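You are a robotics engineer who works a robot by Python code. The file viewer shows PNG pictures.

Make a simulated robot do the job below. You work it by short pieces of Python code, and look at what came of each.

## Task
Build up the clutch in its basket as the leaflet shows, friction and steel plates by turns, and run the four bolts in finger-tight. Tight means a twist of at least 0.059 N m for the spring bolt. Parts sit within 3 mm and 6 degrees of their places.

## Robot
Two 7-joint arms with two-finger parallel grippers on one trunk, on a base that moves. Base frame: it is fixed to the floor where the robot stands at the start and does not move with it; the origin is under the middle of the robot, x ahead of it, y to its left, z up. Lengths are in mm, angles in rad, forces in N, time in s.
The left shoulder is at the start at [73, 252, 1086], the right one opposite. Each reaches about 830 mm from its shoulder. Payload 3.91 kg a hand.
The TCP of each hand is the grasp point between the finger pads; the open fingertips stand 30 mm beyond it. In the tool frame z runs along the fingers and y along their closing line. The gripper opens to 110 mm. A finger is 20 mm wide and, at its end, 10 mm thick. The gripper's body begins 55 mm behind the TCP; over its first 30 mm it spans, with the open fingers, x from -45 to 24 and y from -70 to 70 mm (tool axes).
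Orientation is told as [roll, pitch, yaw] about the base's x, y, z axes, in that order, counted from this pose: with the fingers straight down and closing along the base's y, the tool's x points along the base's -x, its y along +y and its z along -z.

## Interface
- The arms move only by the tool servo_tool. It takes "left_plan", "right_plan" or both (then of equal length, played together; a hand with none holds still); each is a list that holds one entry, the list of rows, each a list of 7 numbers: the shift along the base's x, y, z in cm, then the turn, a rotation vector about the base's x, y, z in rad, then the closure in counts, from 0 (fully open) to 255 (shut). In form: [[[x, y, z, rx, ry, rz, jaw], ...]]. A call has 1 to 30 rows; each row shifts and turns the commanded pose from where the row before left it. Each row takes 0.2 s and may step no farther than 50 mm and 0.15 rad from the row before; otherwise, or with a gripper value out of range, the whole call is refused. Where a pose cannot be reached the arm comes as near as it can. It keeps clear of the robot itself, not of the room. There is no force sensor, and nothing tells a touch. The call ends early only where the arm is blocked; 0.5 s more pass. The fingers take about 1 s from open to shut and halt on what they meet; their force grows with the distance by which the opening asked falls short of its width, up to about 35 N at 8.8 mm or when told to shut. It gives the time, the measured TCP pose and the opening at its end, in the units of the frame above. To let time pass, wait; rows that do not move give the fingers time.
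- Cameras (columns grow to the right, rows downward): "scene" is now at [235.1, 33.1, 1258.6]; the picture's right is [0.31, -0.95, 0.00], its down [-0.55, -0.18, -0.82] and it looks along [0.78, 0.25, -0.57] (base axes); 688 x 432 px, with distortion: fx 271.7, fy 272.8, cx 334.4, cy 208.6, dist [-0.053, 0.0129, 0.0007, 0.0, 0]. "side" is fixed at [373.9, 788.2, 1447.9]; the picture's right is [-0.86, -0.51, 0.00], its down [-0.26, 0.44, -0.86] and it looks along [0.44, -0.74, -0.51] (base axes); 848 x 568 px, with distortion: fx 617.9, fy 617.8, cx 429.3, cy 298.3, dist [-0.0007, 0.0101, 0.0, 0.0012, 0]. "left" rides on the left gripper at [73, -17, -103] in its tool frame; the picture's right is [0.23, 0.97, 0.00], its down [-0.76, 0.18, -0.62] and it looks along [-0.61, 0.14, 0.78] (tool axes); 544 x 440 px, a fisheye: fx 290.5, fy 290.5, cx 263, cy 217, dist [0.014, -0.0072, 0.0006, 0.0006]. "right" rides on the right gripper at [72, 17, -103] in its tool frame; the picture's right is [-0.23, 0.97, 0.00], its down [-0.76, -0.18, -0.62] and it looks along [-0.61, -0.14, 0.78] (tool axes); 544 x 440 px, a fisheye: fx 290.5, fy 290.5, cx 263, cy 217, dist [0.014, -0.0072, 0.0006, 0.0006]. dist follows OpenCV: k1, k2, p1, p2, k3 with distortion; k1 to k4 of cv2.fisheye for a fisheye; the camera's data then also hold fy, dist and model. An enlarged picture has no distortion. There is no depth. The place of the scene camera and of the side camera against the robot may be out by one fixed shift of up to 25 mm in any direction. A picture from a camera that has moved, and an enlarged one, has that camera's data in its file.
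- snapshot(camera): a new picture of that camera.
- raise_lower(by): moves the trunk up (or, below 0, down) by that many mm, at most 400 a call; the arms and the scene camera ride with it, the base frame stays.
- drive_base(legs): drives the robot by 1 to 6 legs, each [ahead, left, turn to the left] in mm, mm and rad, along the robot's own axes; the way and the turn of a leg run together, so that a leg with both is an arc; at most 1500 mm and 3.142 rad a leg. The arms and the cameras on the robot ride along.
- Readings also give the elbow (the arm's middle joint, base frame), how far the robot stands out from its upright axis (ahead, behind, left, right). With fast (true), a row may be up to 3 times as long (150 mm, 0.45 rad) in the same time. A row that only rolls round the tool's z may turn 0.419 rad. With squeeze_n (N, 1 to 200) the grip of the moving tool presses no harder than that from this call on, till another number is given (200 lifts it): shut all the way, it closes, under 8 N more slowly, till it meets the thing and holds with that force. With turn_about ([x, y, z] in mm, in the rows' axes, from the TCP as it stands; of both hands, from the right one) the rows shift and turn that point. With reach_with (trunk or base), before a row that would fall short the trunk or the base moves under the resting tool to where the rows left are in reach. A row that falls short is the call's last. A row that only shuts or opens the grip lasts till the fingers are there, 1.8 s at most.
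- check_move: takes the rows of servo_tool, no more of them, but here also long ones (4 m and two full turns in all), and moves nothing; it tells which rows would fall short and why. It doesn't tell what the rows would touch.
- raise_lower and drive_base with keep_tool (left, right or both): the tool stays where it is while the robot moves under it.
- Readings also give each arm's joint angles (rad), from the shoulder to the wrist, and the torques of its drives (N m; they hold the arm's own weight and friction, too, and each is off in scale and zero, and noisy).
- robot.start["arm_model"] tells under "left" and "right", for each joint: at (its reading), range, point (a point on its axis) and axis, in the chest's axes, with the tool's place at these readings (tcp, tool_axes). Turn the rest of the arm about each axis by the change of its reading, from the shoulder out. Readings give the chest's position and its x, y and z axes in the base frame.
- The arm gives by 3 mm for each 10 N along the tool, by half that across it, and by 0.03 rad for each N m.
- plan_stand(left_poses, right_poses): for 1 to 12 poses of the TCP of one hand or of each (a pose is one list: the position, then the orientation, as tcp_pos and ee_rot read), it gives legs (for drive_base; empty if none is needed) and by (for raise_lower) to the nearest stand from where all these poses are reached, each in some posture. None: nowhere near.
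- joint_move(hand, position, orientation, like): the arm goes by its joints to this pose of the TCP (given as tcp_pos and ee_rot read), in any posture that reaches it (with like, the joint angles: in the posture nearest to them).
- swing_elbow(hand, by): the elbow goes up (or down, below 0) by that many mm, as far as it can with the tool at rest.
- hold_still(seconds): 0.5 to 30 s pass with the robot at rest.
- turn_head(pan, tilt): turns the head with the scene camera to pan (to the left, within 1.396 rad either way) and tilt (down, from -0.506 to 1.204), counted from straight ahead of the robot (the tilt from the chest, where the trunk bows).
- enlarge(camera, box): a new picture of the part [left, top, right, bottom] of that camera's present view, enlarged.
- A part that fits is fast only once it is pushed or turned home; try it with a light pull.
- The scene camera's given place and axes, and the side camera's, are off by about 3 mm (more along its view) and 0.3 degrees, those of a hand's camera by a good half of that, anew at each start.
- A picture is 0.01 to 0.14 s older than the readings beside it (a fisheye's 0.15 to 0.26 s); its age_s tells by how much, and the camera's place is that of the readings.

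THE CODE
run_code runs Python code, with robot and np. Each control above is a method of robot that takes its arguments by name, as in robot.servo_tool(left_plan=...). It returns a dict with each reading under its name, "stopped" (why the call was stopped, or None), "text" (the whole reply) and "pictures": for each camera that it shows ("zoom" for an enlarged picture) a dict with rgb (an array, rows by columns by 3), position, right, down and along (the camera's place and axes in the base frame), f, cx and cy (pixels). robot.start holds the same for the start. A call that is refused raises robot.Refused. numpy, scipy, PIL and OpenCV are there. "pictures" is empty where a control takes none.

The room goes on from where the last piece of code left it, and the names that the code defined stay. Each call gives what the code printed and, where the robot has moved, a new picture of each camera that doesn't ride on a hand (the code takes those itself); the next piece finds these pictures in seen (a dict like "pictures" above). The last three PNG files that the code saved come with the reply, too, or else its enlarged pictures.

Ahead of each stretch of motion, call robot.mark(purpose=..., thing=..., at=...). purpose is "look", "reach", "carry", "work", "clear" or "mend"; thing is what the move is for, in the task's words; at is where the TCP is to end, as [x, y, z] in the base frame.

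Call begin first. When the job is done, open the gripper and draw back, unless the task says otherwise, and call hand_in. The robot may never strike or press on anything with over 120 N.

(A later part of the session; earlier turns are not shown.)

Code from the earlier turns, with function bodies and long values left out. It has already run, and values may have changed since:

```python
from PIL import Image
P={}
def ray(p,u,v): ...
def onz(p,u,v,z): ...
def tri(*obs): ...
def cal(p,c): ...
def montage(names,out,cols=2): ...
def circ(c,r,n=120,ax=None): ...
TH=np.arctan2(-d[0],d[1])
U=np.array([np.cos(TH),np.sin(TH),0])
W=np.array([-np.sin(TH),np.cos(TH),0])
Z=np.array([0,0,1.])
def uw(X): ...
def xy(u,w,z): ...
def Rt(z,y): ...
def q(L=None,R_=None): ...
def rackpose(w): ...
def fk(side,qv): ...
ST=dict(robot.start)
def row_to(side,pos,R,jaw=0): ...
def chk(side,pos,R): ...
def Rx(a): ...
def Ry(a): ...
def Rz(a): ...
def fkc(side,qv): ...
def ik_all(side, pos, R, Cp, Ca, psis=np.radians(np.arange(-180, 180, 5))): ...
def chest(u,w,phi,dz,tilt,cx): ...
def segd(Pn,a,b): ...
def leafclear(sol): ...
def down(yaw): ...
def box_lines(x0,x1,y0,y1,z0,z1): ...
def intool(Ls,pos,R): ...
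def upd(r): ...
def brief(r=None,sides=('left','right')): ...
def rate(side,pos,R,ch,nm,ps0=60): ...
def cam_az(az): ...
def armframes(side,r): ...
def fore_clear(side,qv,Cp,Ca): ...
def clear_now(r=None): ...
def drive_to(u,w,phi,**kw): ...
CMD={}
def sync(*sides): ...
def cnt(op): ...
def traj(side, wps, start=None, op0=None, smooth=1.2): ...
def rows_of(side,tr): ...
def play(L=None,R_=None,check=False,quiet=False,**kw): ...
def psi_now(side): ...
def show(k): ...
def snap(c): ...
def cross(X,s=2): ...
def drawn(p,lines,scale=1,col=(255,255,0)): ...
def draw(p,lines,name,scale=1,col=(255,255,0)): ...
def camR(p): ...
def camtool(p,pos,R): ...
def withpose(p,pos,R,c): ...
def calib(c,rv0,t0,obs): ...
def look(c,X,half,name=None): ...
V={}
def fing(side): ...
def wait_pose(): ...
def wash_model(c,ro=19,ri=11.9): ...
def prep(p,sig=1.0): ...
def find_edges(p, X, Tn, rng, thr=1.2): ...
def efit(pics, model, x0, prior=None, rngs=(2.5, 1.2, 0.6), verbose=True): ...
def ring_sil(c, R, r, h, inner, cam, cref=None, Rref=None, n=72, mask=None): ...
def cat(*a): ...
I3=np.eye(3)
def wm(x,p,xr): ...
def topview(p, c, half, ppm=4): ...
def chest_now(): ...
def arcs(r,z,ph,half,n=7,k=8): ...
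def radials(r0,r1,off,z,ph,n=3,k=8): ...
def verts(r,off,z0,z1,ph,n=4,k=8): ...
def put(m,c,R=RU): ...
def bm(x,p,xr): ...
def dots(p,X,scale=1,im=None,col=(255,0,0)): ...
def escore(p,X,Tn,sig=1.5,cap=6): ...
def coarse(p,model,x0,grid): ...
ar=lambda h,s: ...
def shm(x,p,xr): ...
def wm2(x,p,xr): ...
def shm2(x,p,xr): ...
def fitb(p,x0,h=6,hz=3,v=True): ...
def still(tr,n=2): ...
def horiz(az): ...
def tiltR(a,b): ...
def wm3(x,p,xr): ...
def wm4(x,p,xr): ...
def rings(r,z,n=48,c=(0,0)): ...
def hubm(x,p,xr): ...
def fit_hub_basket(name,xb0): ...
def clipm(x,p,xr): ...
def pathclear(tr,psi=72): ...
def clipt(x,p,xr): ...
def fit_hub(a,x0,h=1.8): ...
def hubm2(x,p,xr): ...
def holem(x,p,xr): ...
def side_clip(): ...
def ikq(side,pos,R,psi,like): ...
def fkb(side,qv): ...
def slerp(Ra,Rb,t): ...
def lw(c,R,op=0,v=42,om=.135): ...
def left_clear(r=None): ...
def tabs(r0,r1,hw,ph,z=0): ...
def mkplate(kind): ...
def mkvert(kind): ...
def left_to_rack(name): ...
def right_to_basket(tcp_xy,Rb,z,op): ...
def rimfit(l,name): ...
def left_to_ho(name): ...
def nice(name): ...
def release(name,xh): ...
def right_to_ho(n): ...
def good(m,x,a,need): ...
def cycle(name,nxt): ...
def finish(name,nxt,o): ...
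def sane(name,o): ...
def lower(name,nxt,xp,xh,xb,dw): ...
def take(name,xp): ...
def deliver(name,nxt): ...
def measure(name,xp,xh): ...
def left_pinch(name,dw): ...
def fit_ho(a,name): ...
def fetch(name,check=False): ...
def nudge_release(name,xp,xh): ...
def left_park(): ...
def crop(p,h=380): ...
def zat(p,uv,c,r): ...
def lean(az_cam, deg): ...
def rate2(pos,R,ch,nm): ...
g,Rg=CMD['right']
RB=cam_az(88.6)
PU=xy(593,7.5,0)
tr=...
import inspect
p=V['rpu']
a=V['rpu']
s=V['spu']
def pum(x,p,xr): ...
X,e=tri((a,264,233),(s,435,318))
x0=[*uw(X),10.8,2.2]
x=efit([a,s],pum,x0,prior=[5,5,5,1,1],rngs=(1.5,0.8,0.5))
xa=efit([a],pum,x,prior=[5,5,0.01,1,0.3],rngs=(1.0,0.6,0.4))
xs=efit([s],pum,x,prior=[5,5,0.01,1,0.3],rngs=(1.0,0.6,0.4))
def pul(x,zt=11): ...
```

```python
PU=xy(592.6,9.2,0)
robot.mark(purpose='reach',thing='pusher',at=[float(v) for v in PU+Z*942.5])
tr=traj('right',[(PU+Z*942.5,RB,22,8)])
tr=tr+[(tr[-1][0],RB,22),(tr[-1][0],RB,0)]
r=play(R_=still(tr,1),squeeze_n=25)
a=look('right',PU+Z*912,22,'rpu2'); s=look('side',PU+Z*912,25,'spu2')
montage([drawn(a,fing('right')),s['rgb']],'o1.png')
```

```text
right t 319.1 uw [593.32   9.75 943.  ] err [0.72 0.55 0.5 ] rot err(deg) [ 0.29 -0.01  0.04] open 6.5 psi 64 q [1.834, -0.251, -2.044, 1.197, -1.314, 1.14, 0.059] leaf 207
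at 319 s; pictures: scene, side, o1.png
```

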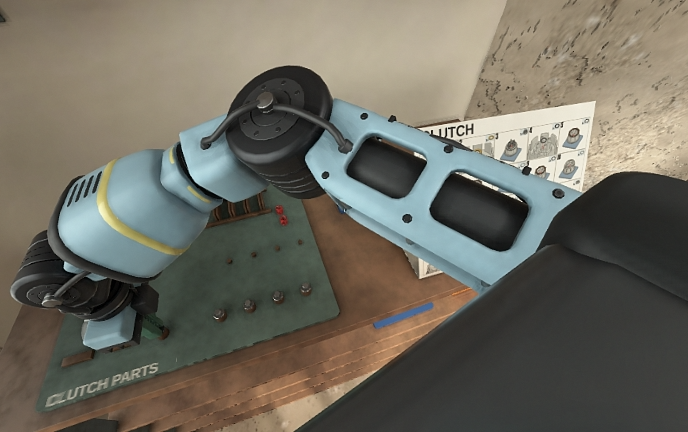

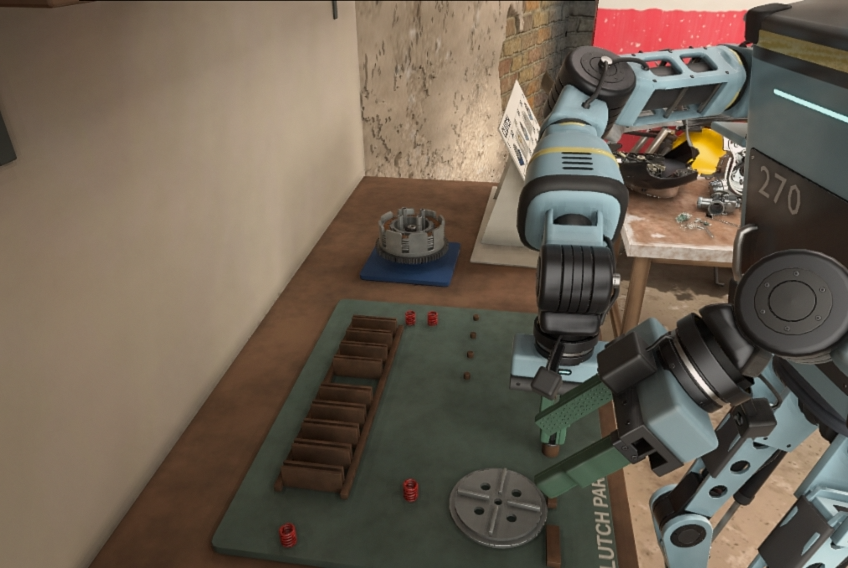

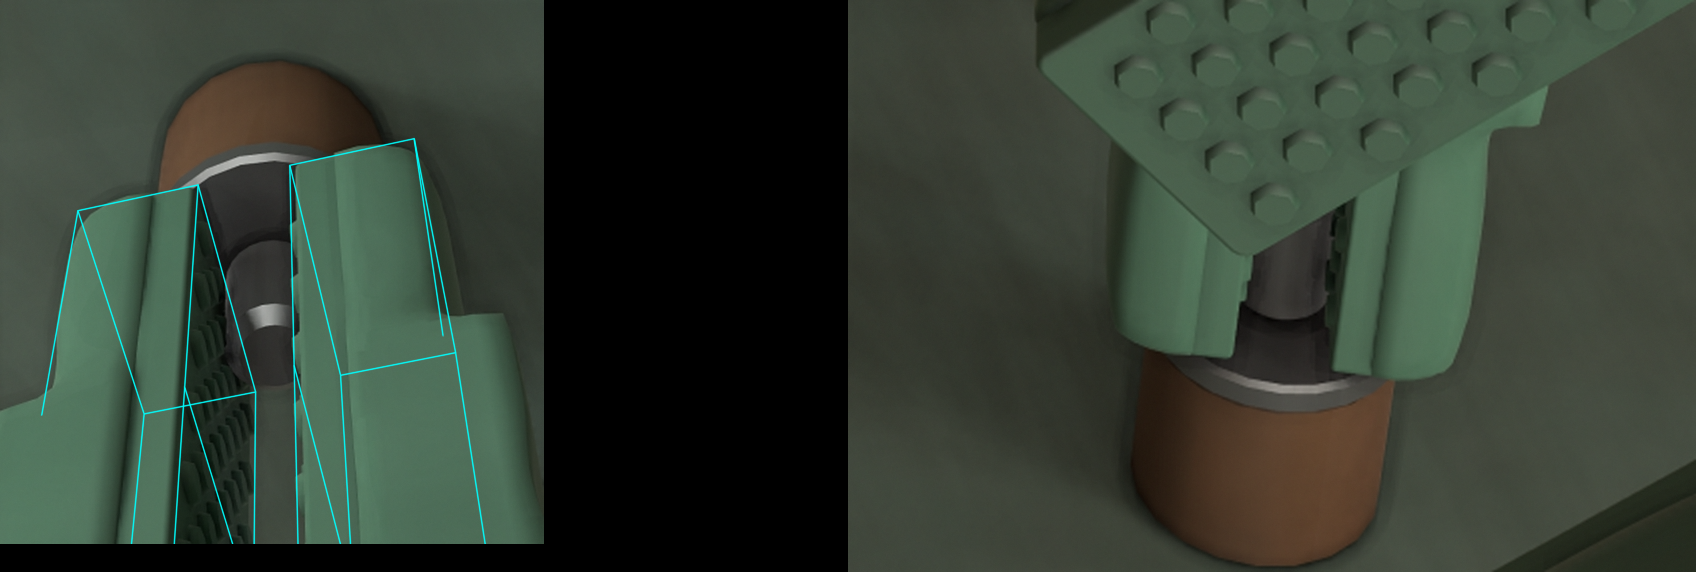

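```python
BK=xy(849.4,-480.5,0)
tr=traj('right',[(PU+Z*968,RB,0,14),(PU+Z*1000-W*15,RB,0,30),(xy(760,-300,1055),RB,0,44),(BK+Z*1050,RB,0,40),(BK+Z*1020,RB,0,20)])
print(len(tr),pathclear(tr,65)); play(R_=tr,check=True)
```

```text
19 [(206, 442), (205, 437), (170, 379), (138, 304), (133, 231), (112, 164), (88, 115), (78, 75), (75, 69), (56, 66)]
check 19 rows: every row is in reach
at 319 s; pictures: scene, side
```

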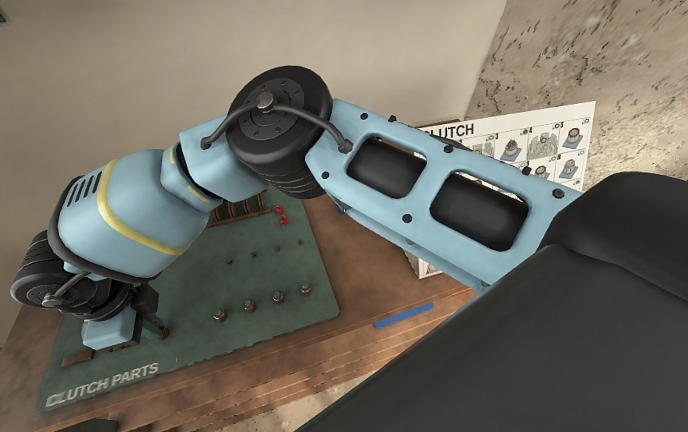

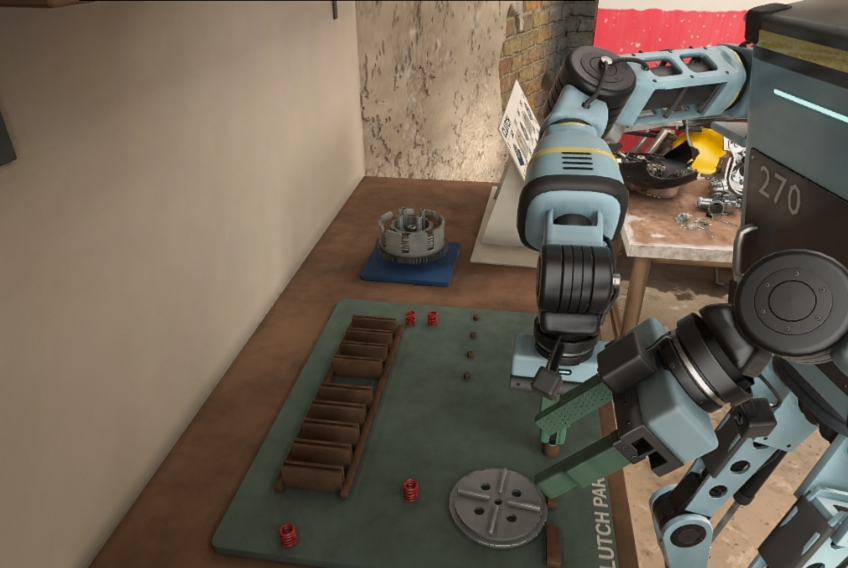

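```python
robot.mark(purpose='carry',thing='pusher',at=[float(v) for v in BK+Z*991])
r=play(R_=still(tr,2))
a=look('right',BK+Z*970,40,'rpu3'); s=look('side',BK+Z*975,35,'spu3')
montage([drawn(a,fing('right')),s['rgb']],'o1.png')
```

```text
right t 323.4 uw [ 851.07 -480.33 1021.4 ] err [1.67 0.17 1.4 ] rot err(deg) [ 0.    0.11 -0.02] open 6.5 psi 68 q [1.993, 0.801, -2.091, 1.204, -1.286, 1.302, -0.997] leaf 55
at 323 s; pictures: scene, side, o1.png
```

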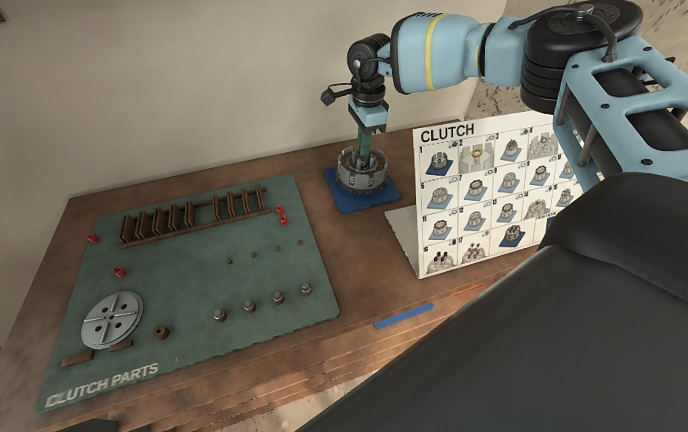

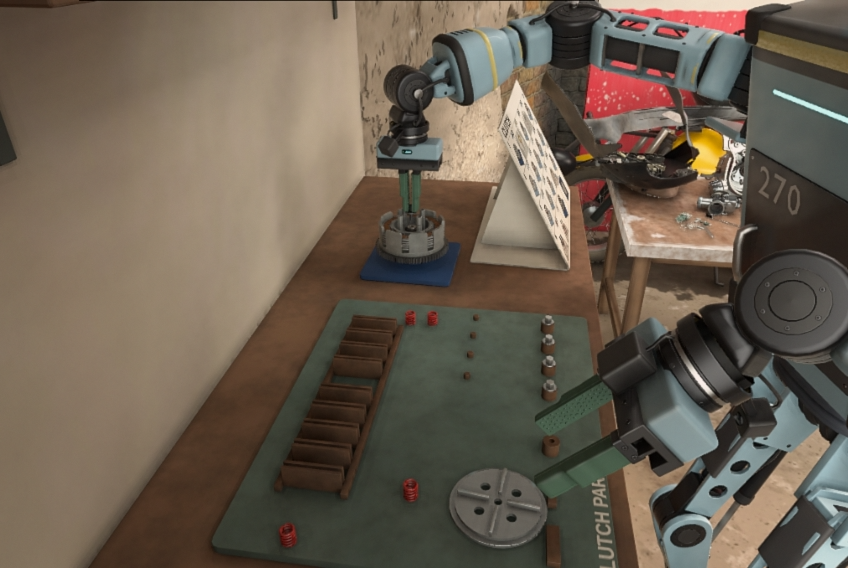

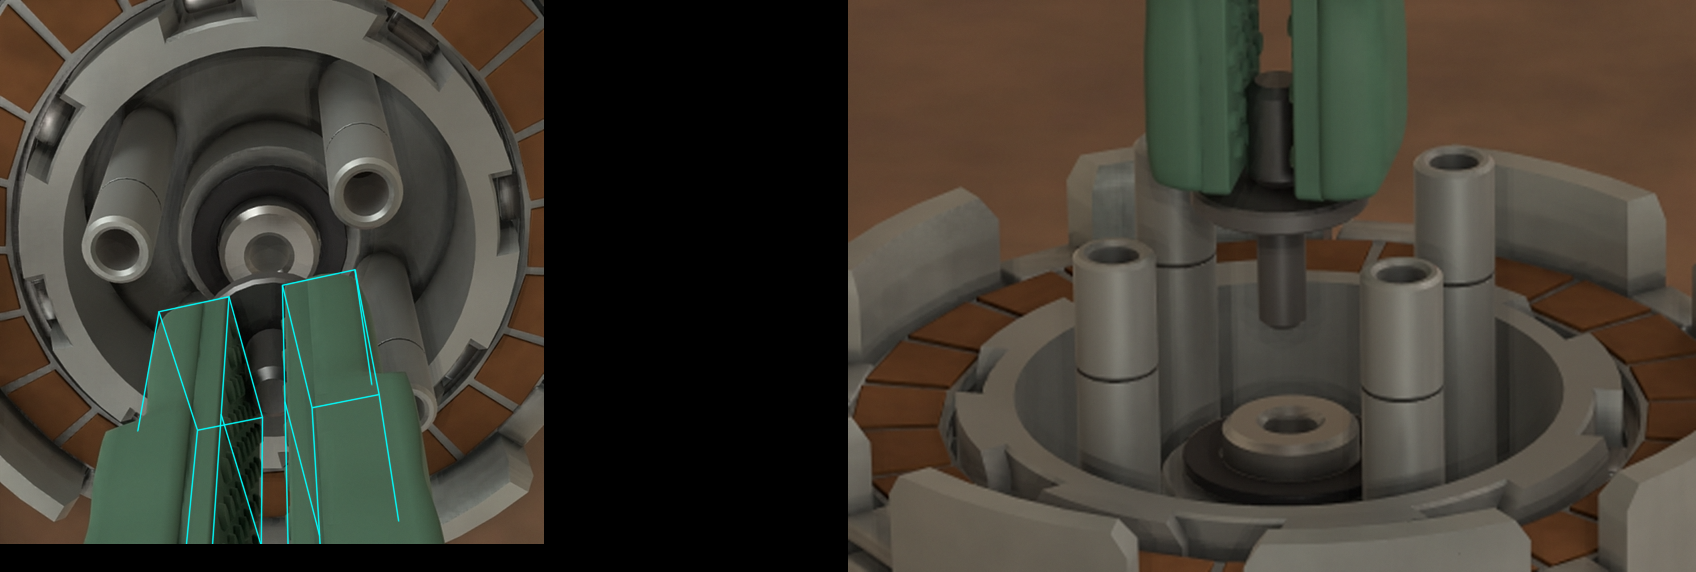

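```python
a=look('right',BK+Z*968,16,'rpu4'); s=look('side',BK+Z*975-U*2,20,'spu4')
xs=efit([s],shm,[847.3,-479.5,958.2,4.22,7.43],prior=[3,3,0.01,.1,.1],rngs=(1.2,0.7,0.4)); print(xs)
xa=efit([a],shm,[849.4,-480.5,957,4.22,7.43],prior=[3,3,0.01,.1,.1],rngs=(1.5,0.8,0.4)); print(xa)
hb=fit_hub(V['rpu3'],[849.4,-480.5,960.2,43.6]); print(hb)
ca=xy(*xa[:3]); cs=xy(*xs[:3])
montage([drawn(a,[circ(ca,4.22),circ(ca,7.43),(circ(BK+Z*987.7,10.9),(255,0,0)),(circ(BK+Z*970,2.5),(255,0,0))]),drawn(s,[circ(cs,4.22),circ(cs,7.43),circ(cs+Z*14,3),circ(cs+Z*29,3),circ(cs+Z*29,11),circ(cs+Z*45,3)])],'o1.png')
```

```text
fit side pts 144 found 128 inl 127 med 0.02
[ 847.09 -478.63  958.2     4.25    7.45]
   fit right pts 144 found 125 inl 113 med 0.01
[ 849.04 -480.46  957.      4.21    7.37]
   fit right pts 152 found 103 inl 93 med 0.03
[ 848.8  -481.27  958.47   43.64    0.03   -0.14]
at 323 s; pictures: o1.png
```

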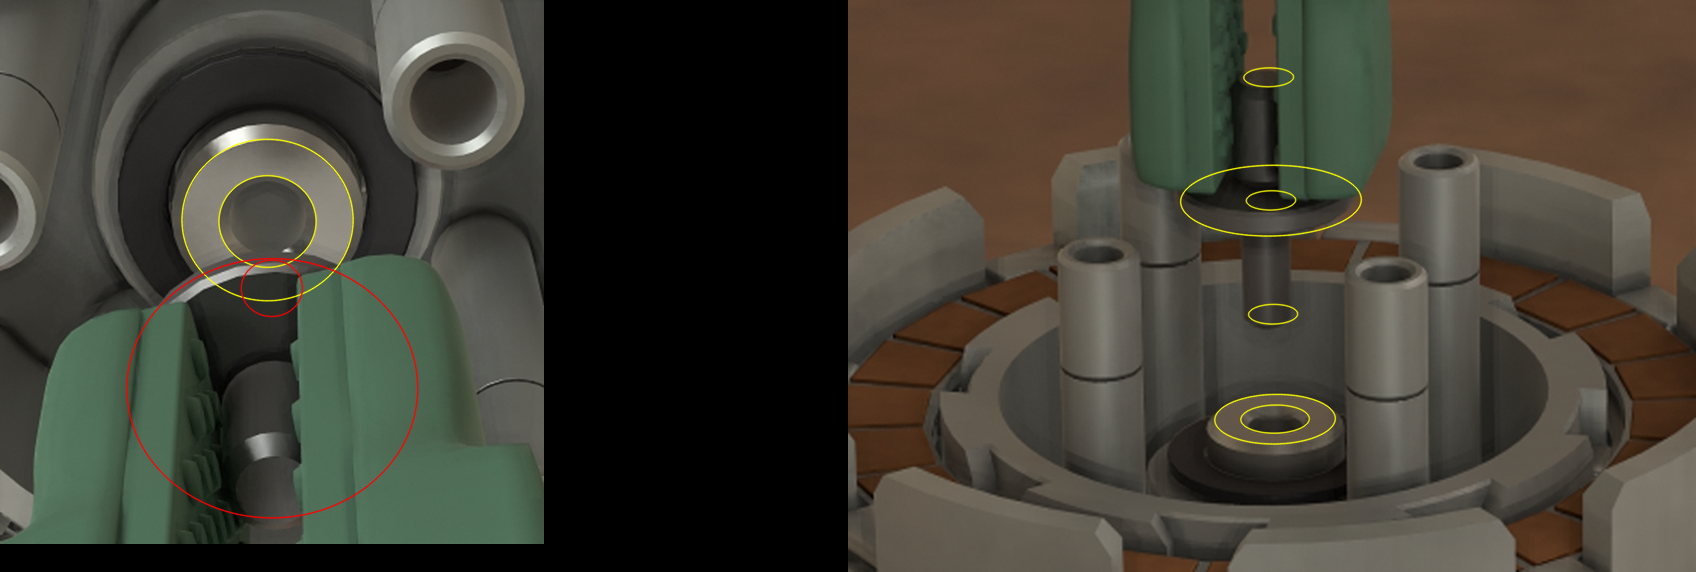

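```python
T=xy(848.55,-481.3,0)
r=play(R_=still(traj('right',[(T+Z*1014,RB,0,8),(T+Z*1006,RB,0,8)]),2))
a=look('right',T+Z*965,36,'rpu5'); s=look('side',BK+Z*970-U*2,20,'spu5')
hb=fit_hub(a,[848.8,-481.3,959,43.6]); print(hb)
montage([drawn(a,[(circ(T+Z*973.7,10.9),(255,0,0))]),drawn(s,[circ(cs,4.22),circ(cs+Z*15,3),circ(cs+Z*15,11)])],'o1.png')
```

```text
right t 324.5 uw [ 849.27 -481.54 1007.1 ] err [ 0.72 -0.24  1.1 ] rot err(deg) [ 0.06  0.11 -0.02] open 6.5 psi 67 q [1.967, 0.803, -2.093, 1.204, -1.295, 1.276, -0.997] leaf 45
   fit right pts 152 found 98 inl 89 med 0.02
[ 848.84 -481.34  959.14   43.67   -0.02   -0.1 ]
at 325 s; pictures: scene, side, o1.png
```

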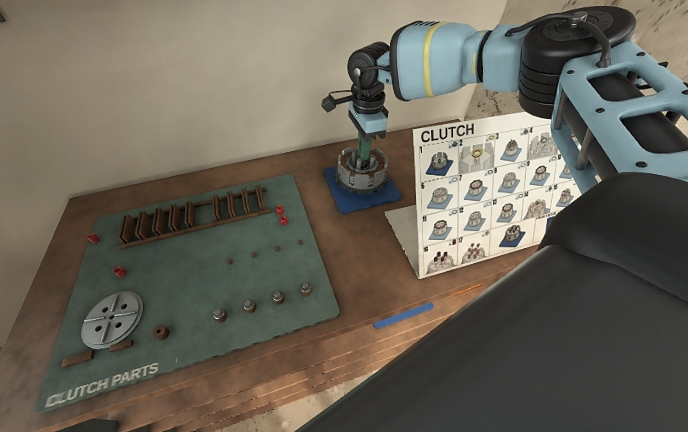

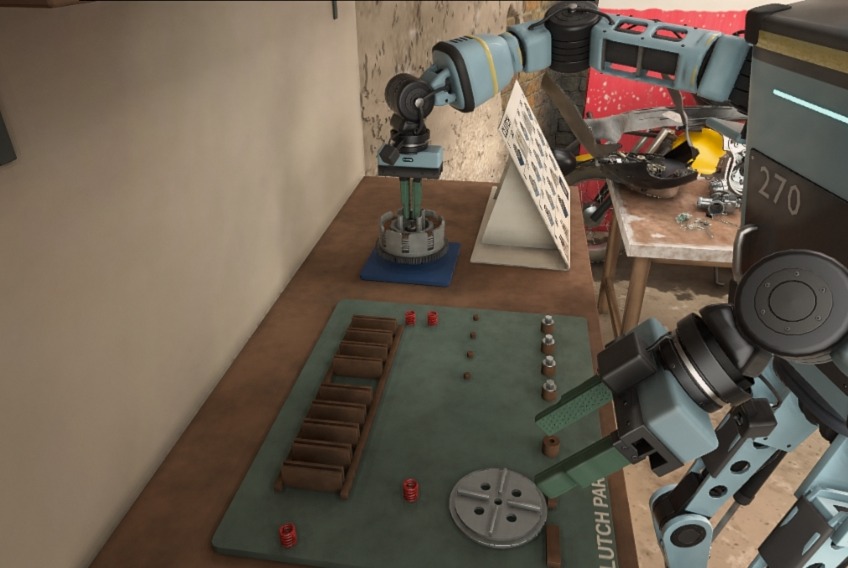

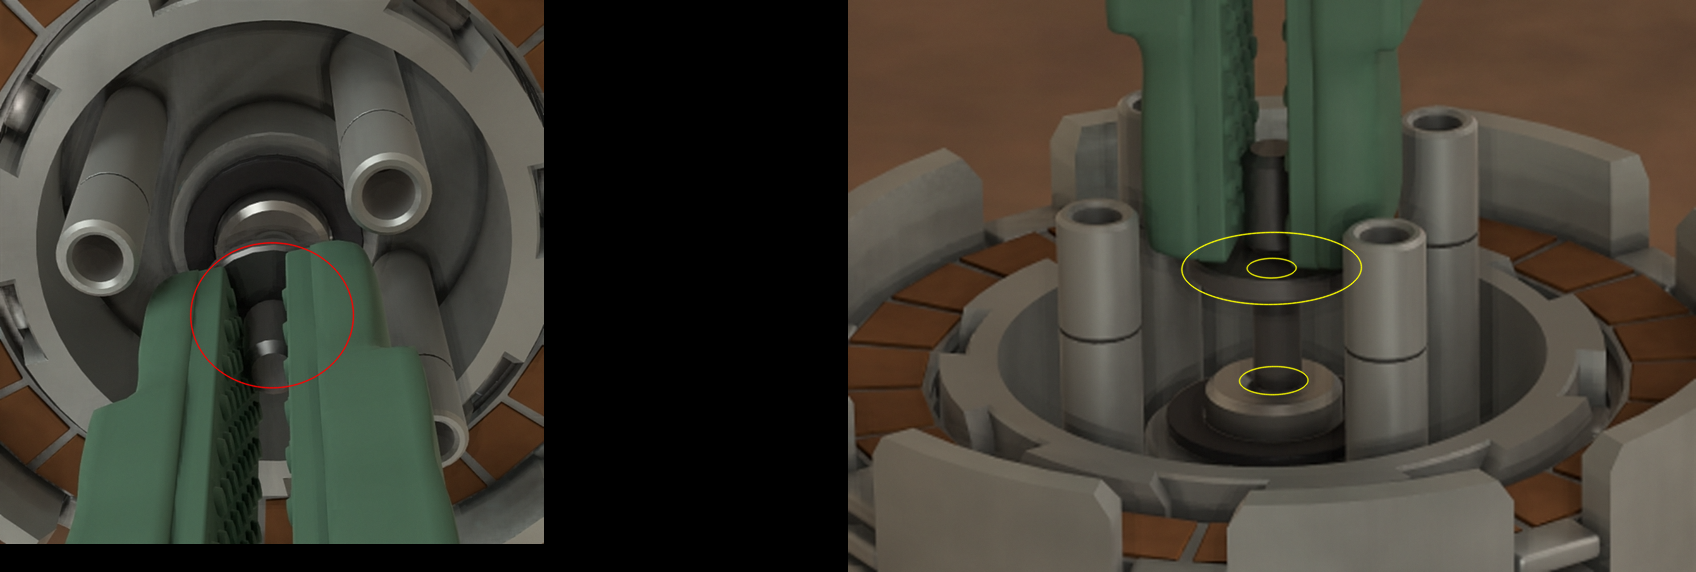

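```python
T=xy(848.9,-481.3,0)
r=play(R_=still(traj('right',[(T+Z*1003,RB,0,3),(T+Z*990.8,RB,0,5)]),2))
a=look('right',T+Z*962,36,'rpu6'); s=look('side',BK+Z*970-U*2,20,'spu6')
hb=fit_hub(a,[848.8,-481.3,959,43.6]); print(hb)
montage([drawn(a,[(circ(T+Z*958.5,10.9),(255,0,0))]),drawn(s,[circ(cs,11)])],'o1.png')
```

```text
right t 326.0 uw [ 848.83 -481.04  992.1 ] err [-0.07  0.26  1.3 ] rot err(deg) [ 0.11 -0.06  0.1 ] open 6.5 psi 66 q [1.951, 0.791, -2.124, 1.192, -1.278, 1.232, -1.004] leaf 36
   fit right pts 152 found 100 inl 91 med 0.03
[ 849.08 -481.55  958.7    43.68   -0.25   -0.  ]
at 326 s; pictures: scene, side, o1.png
```

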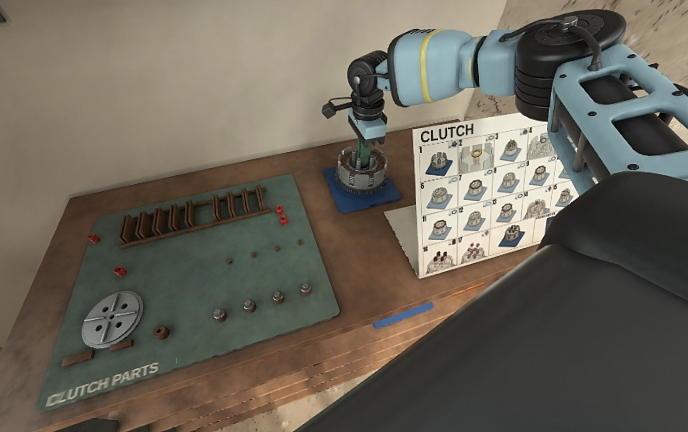

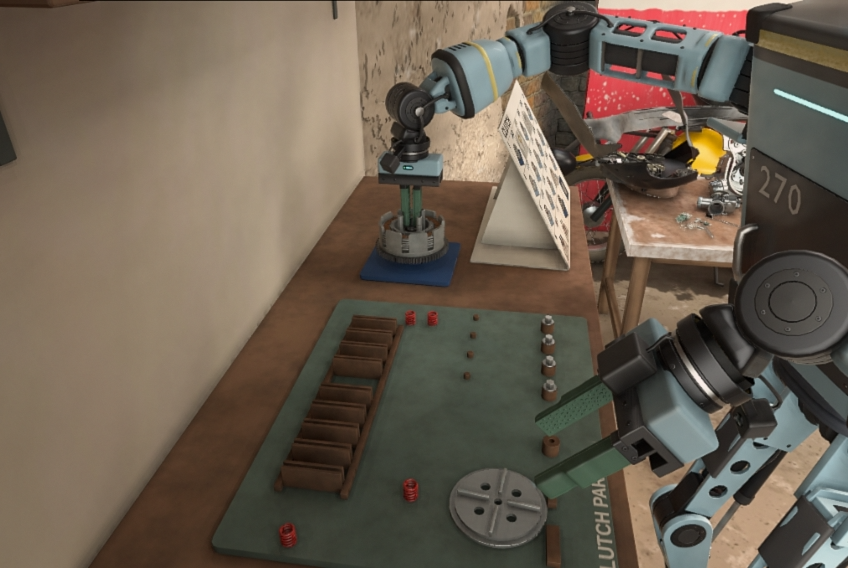

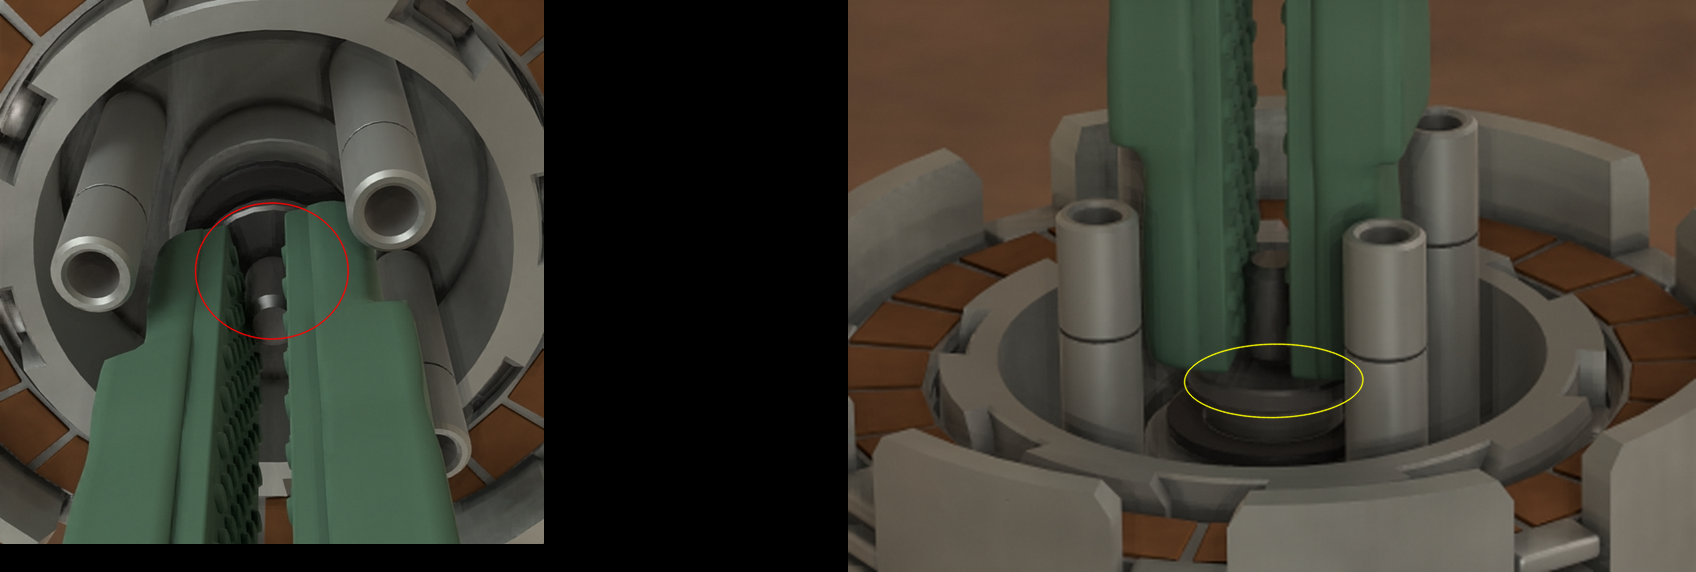

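```python
print([k for k in P.keys()][:60]); print(ST['robot x, y, heading'], uw(ST['left_elbow']) if 'left_elbow' in ST else [k for k in ST.keys()])
st=robot.start['pictures']
l=snap('left')
montage([st['scene']['rgb'],st['side']['rgb'],l['rgb']],'o1.png')
```

```text
['s_rack', 's_hub', 's_bask', 'c_rackL', 'c_rackR', 'c_pp', 'scene0', 'side0', 'c_bask', 'c_bolts', 'scene1', 'lf_all', 'lf_top', 'lf_bot', 's_leaf', 's_pp', 's_wash', 's6_hub', 's6_bask', 's6_fr', 'left0', 'right0', 'l0_hub', 'l0_pp', 'l0_bolts', 'c_fing', 's_fing', 'c_fA', 'c_fB', 'r_fB', 'r_fA', 's_fAB', 's6_st', 's6_fr2', 's_body', 'c_body', 'scene2', 'lf2', 'lf3', 'c_cam', 'c3', 'c4', 'r4', 'l5', 'c5', 'l6', 's6', 'lf4', 'lf14']
[283.0, -110.7, 0.613] [ 207.65  370.77 1219.8 ]
at 326 s; pictures: o1.png
```

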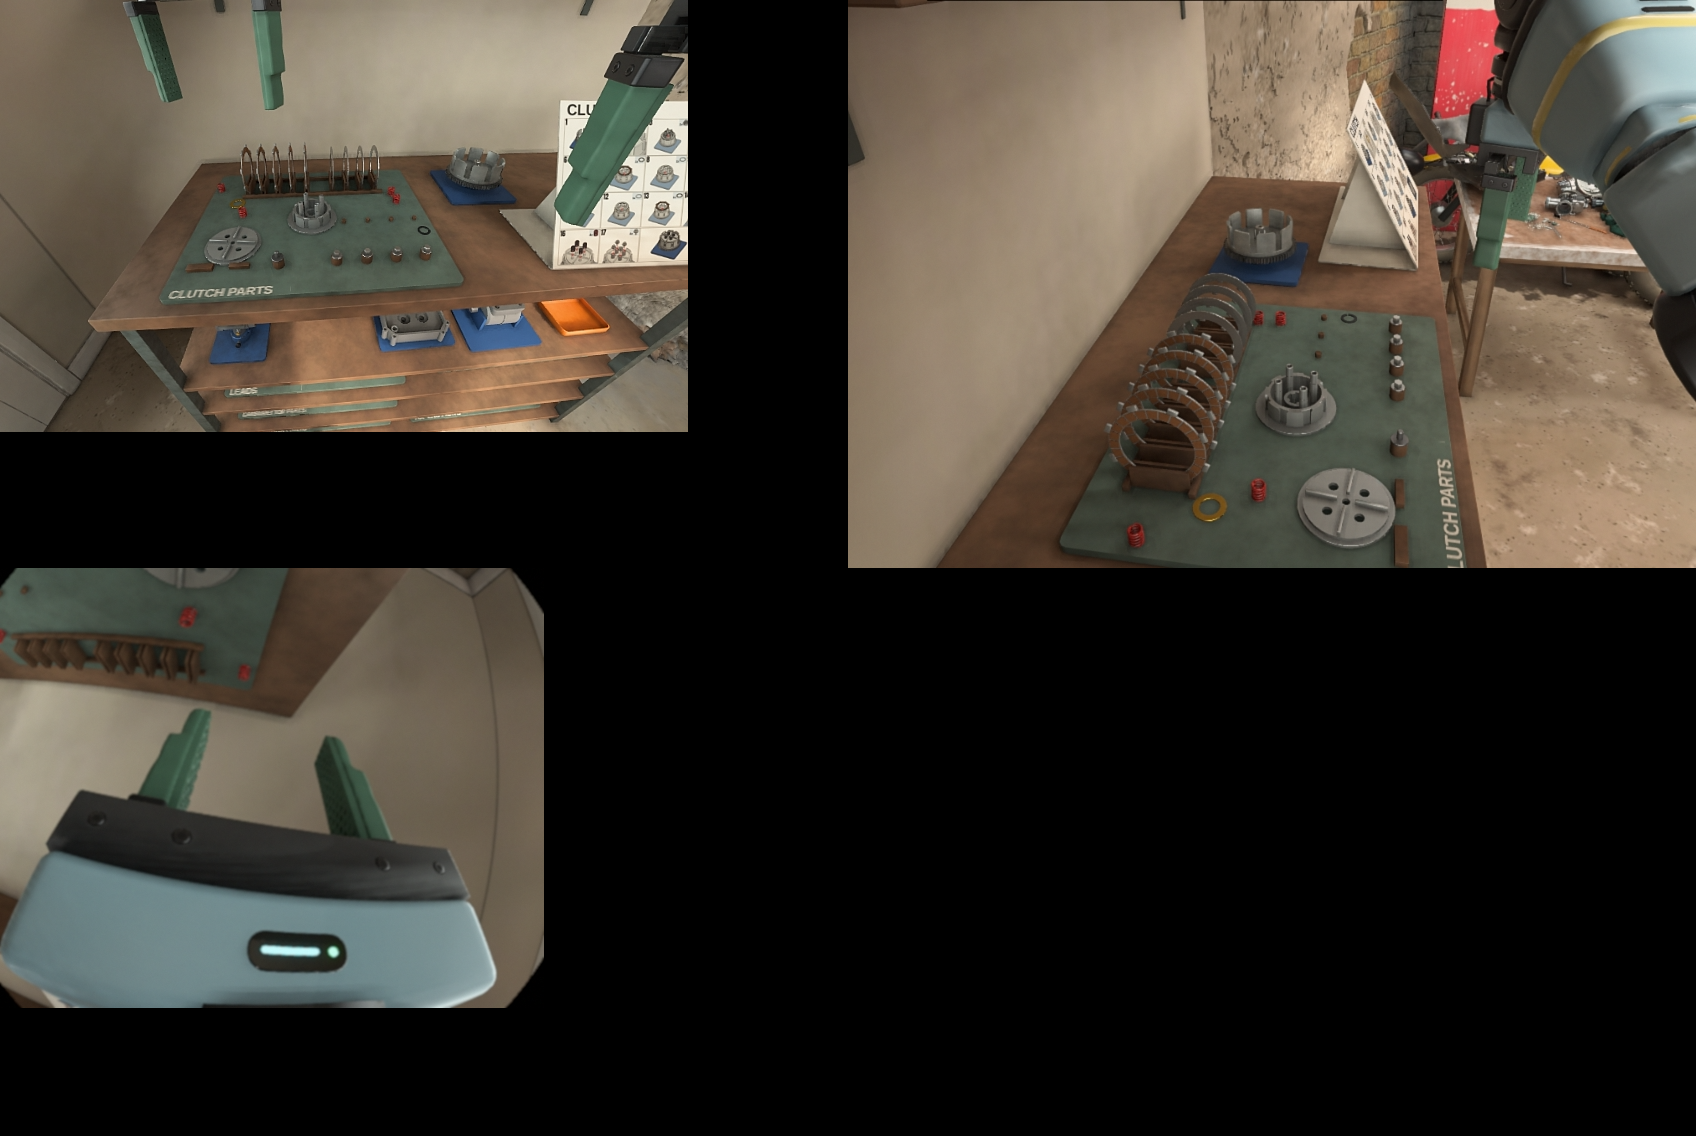

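```python
print('left wall',uw(onz(cal(st['scene'],'scene') if False else st['scene'],112,355,0)))
robot.mark(purpose='clear',thing='pusher',at=[float(v) for v in T+Z*1045])
p0=CMD['right'][0]
r=play(R_=[(p0,RB,16)],quiet=True)
tr1=traj('right',[(T+Z*1030,RB,16,18)])
HP=xy(664.8,-142.1,1000); RH=cam_az(75.9)
tr=traj('right',[(T+Z*1022,RB,16,18),(T+Z*1050+W*10,RB,16,30),(xy(790,-370,1055),None,60,44),(HP,RH,104,44)])
print(len(tr),pathclear(tr,66)); print(ST['right_opening'])
if play(R_=tr,check=True):
    robot.mark(purpose='reach',thing='pressure plate',at=[float(v) for v in HP])
    r=play(R_=tr)
s=look('side',BK+Z*970-U*2,20,'spu7'); montage([s['rgb']],'o1.png',1)
```

```text
left wall [915.72 931.89   0.  ]
13 [(39, 62), (69, 68), (78, 76), (84, 113), (102, 168), (118, 240), (120, 291)]
15.4
check 13 rows: every row is in reach
right t 329.8 uw [ 664.72 -142.34 1001.1 ] err [-0.08 -0.24  1.1 ] rot err(deg) [ 0.29 -0.01  0.02] open 106.4 psi 62 q [2.023, 0.215, -2.059, 1.609, -1.314, 1.136, 0.175] leaf 133
at 330 s; pictures: scene, side, o1.png
```

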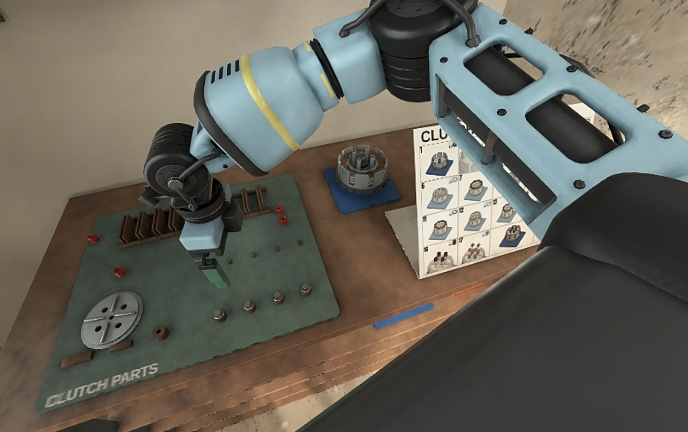

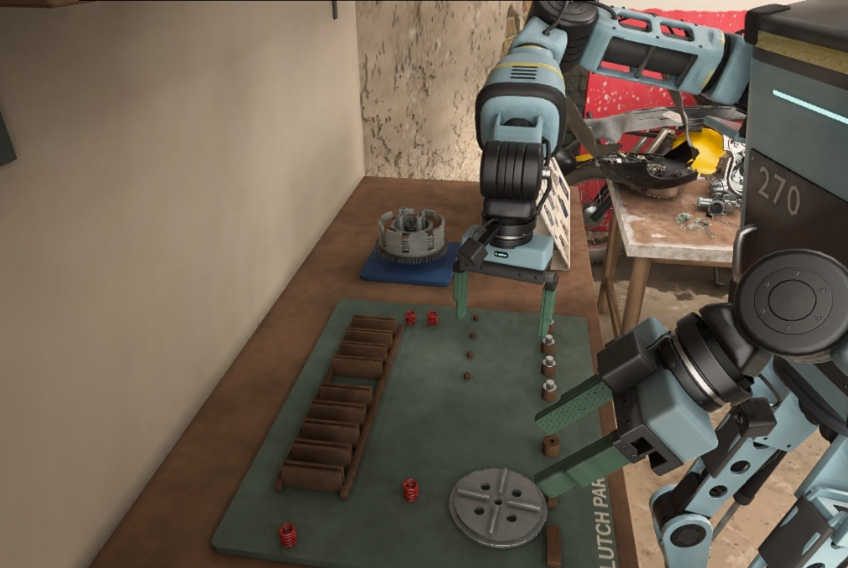

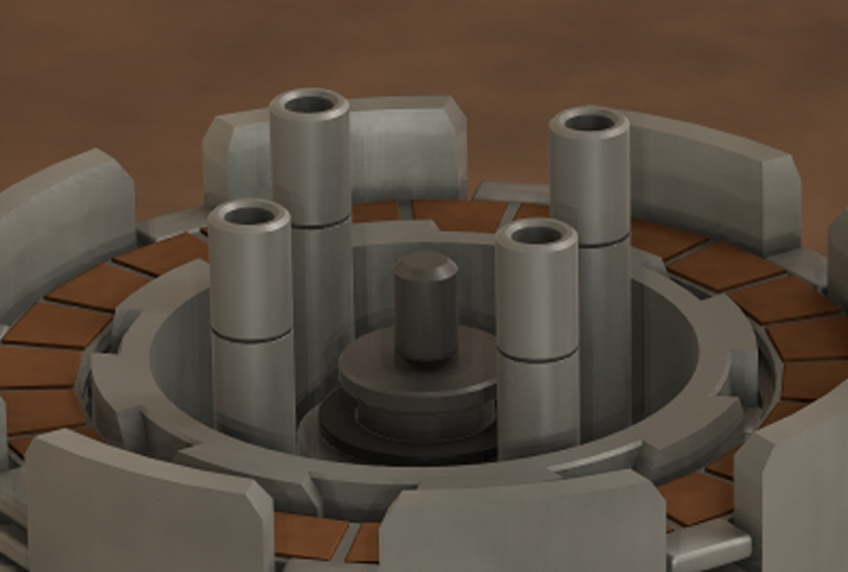

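```python
print(r['text']); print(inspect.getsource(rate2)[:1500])
print([k for k in V.keys() if 'body' in k or 'base' in k or 'knee' in k])
montage([P['s_body']['rgb'],P['c_body']['rgb']],'o1.png')
```

```text
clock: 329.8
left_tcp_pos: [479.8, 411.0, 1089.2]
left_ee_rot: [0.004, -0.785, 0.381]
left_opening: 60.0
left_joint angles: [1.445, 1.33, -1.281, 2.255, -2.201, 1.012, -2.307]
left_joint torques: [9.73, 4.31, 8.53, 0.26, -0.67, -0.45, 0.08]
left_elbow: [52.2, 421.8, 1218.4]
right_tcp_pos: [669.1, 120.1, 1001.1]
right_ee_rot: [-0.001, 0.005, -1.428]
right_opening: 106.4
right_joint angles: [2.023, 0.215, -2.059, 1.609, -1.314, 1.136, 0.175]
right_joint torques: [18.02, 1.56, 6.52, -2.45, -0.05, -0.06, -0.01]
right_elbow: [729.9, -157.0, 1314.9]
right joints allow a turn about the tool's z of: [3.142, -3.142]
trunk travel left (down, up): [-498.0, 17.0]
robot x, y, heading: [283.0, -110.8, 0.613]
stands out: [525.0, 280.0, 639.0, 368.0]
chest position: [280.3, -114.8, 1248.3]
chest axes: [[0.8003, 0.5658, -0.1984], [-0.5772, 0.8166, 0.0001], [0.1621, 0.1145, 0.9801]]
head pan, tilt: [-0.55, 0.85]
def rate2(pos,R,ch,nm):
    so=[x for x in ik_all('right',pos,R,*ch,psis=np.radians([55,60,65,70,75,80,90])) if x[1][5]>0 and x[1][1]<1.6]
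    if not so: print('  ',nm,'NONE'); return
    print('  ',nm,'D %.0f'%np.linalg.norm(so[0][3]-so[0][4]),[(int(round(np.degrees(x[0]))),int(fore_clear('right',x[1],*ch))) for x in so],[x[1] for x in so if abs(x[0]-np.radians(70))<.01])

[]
at 330 s; pictures: o1.png
```

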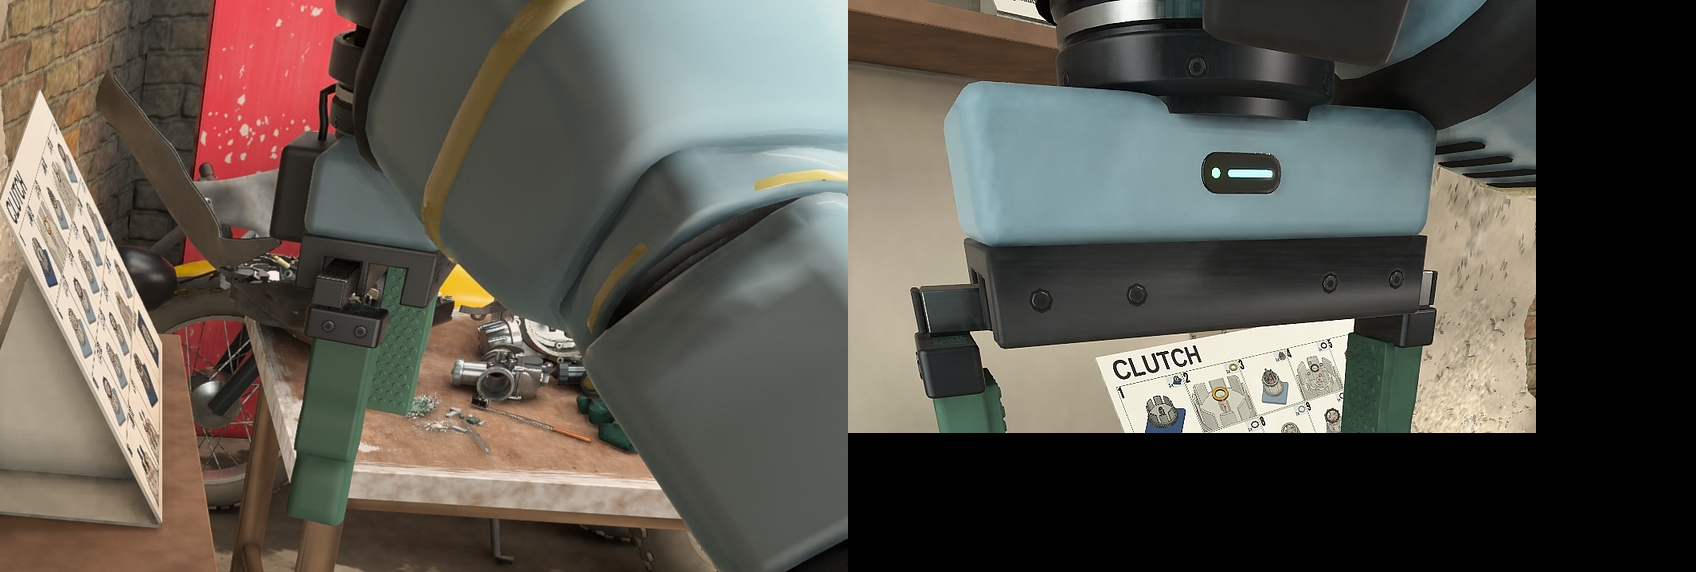

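```python
z1=cal(robot.enlarge(camera='side',box=[560,376,848,568])['pictures']['zoom'],'side'); V['floor']=z1
x,y,h=ST['robot x, y, heading']
def foot(x,y,h,a=280,b=280,z=0): 
    return np.array([[a,b,z],[a,-b,z],[-a,-b,z],[-a,b,z],[a,b,z]])@Rz(h).T+[x,y,0]
def dens(L,n=20): return np.concatenate([np.linspace(L[i],L[i+1],n) for i in range(len(L)-1)])
edge=[dens(np.array([xy(503,-1000,z),xy(503,300,z)])) for z in (0,300,880)]
Image.fromarray(drawn(z1,[dens(foot(x,y,h)),dens(foot(x,y,h,z=250))]+[(e,(255,0,0)) for e in edge])).save('o1.png')
sc=st['scene']
Image.fromarray(drawn(sc,[(dens(np.array([xy(503,-1000,z),xy(503,300,z)])),(255,0,0)) for z in (0,200,400,600,880)],scale=2)).save('o2.png')
for k in ['scene1','scene2']: print(k,P[k]['position'],P[k]['along'])
montage([P['scene1']['rgb'],P['scene2']['rgb']],'o3.png')
```

```text
scene1 [ 234.9  -49.8 1276.8] [ 0.81 -0.39 -0.43]
scene2 [ 139.   -49.5 1448.1] [ 0.81 -0.39 -0.44]
at 330 s; pictures: o1.png, o2.png, o3.png
```

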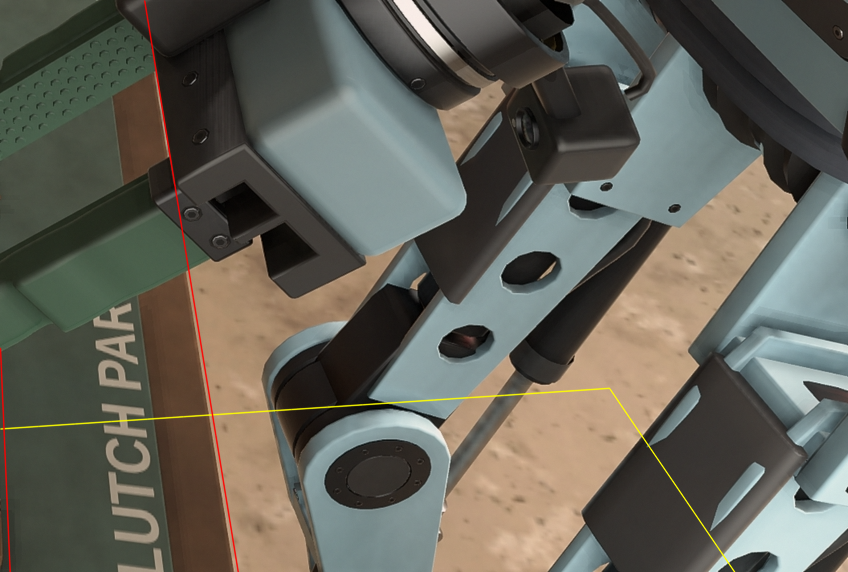

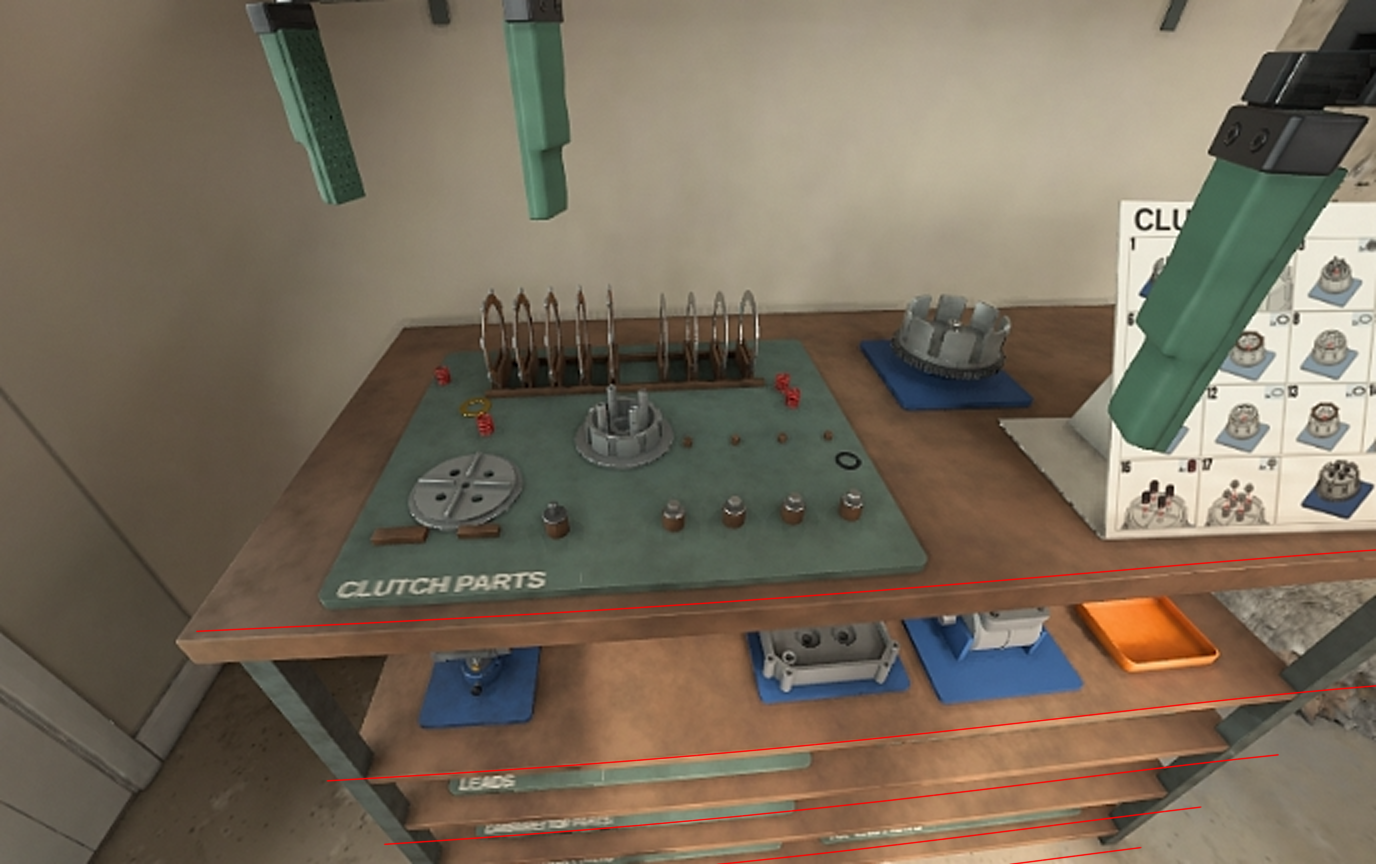

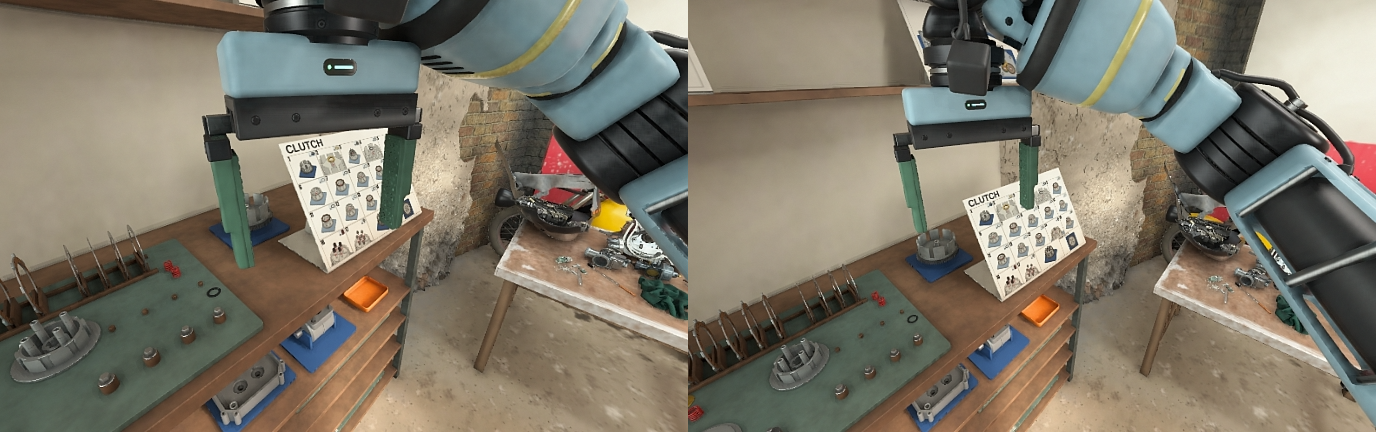

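```python
o,d=ray(z1,263,378)
for w_ in (-200,-250,-300,-350,-400):
    t=(w_-uw(o)[1])/(d@W); X=o+t*d; b=Rz(-h)@(X-[x,y,0]); 
    X3=xy(218,-20,0)+Rz(TH+np.radians(20))@b
    print(w_,uw(X).round(),'robot frame',b.round(),'at S3',uw(X3).round())
print(uw(onz(sc,1365/2,686/2,600)),uw(onz(sc,178/2,641/2,884)))
```

```text
-200 [ 392. -200.  592.] robot frame [170. -29. 592.] at S3 [387.  11. 592.]
-250 [ 375. -250.  538.] robot frame [142. -74. 538.] at S3 [377. -41. 538.]
-300 [ 358. -300.  484.] robot frame [ 114. -119.  484.] at S3 [366. -92. 484.]
-350 [ 341. -350.  429.] robot frame [  87. -164.  429.] at S3 [ 356. -144.  429.]
-400 [ 324. -400.  375.] robot frame [  59. -209.  375.] at S3 [ 345. -196.  375.]
[ 502.49 -974.48  600.  ] [491.23 304.26 884.  ]
at 330 s; pictures: none, as the robot has not moved
```

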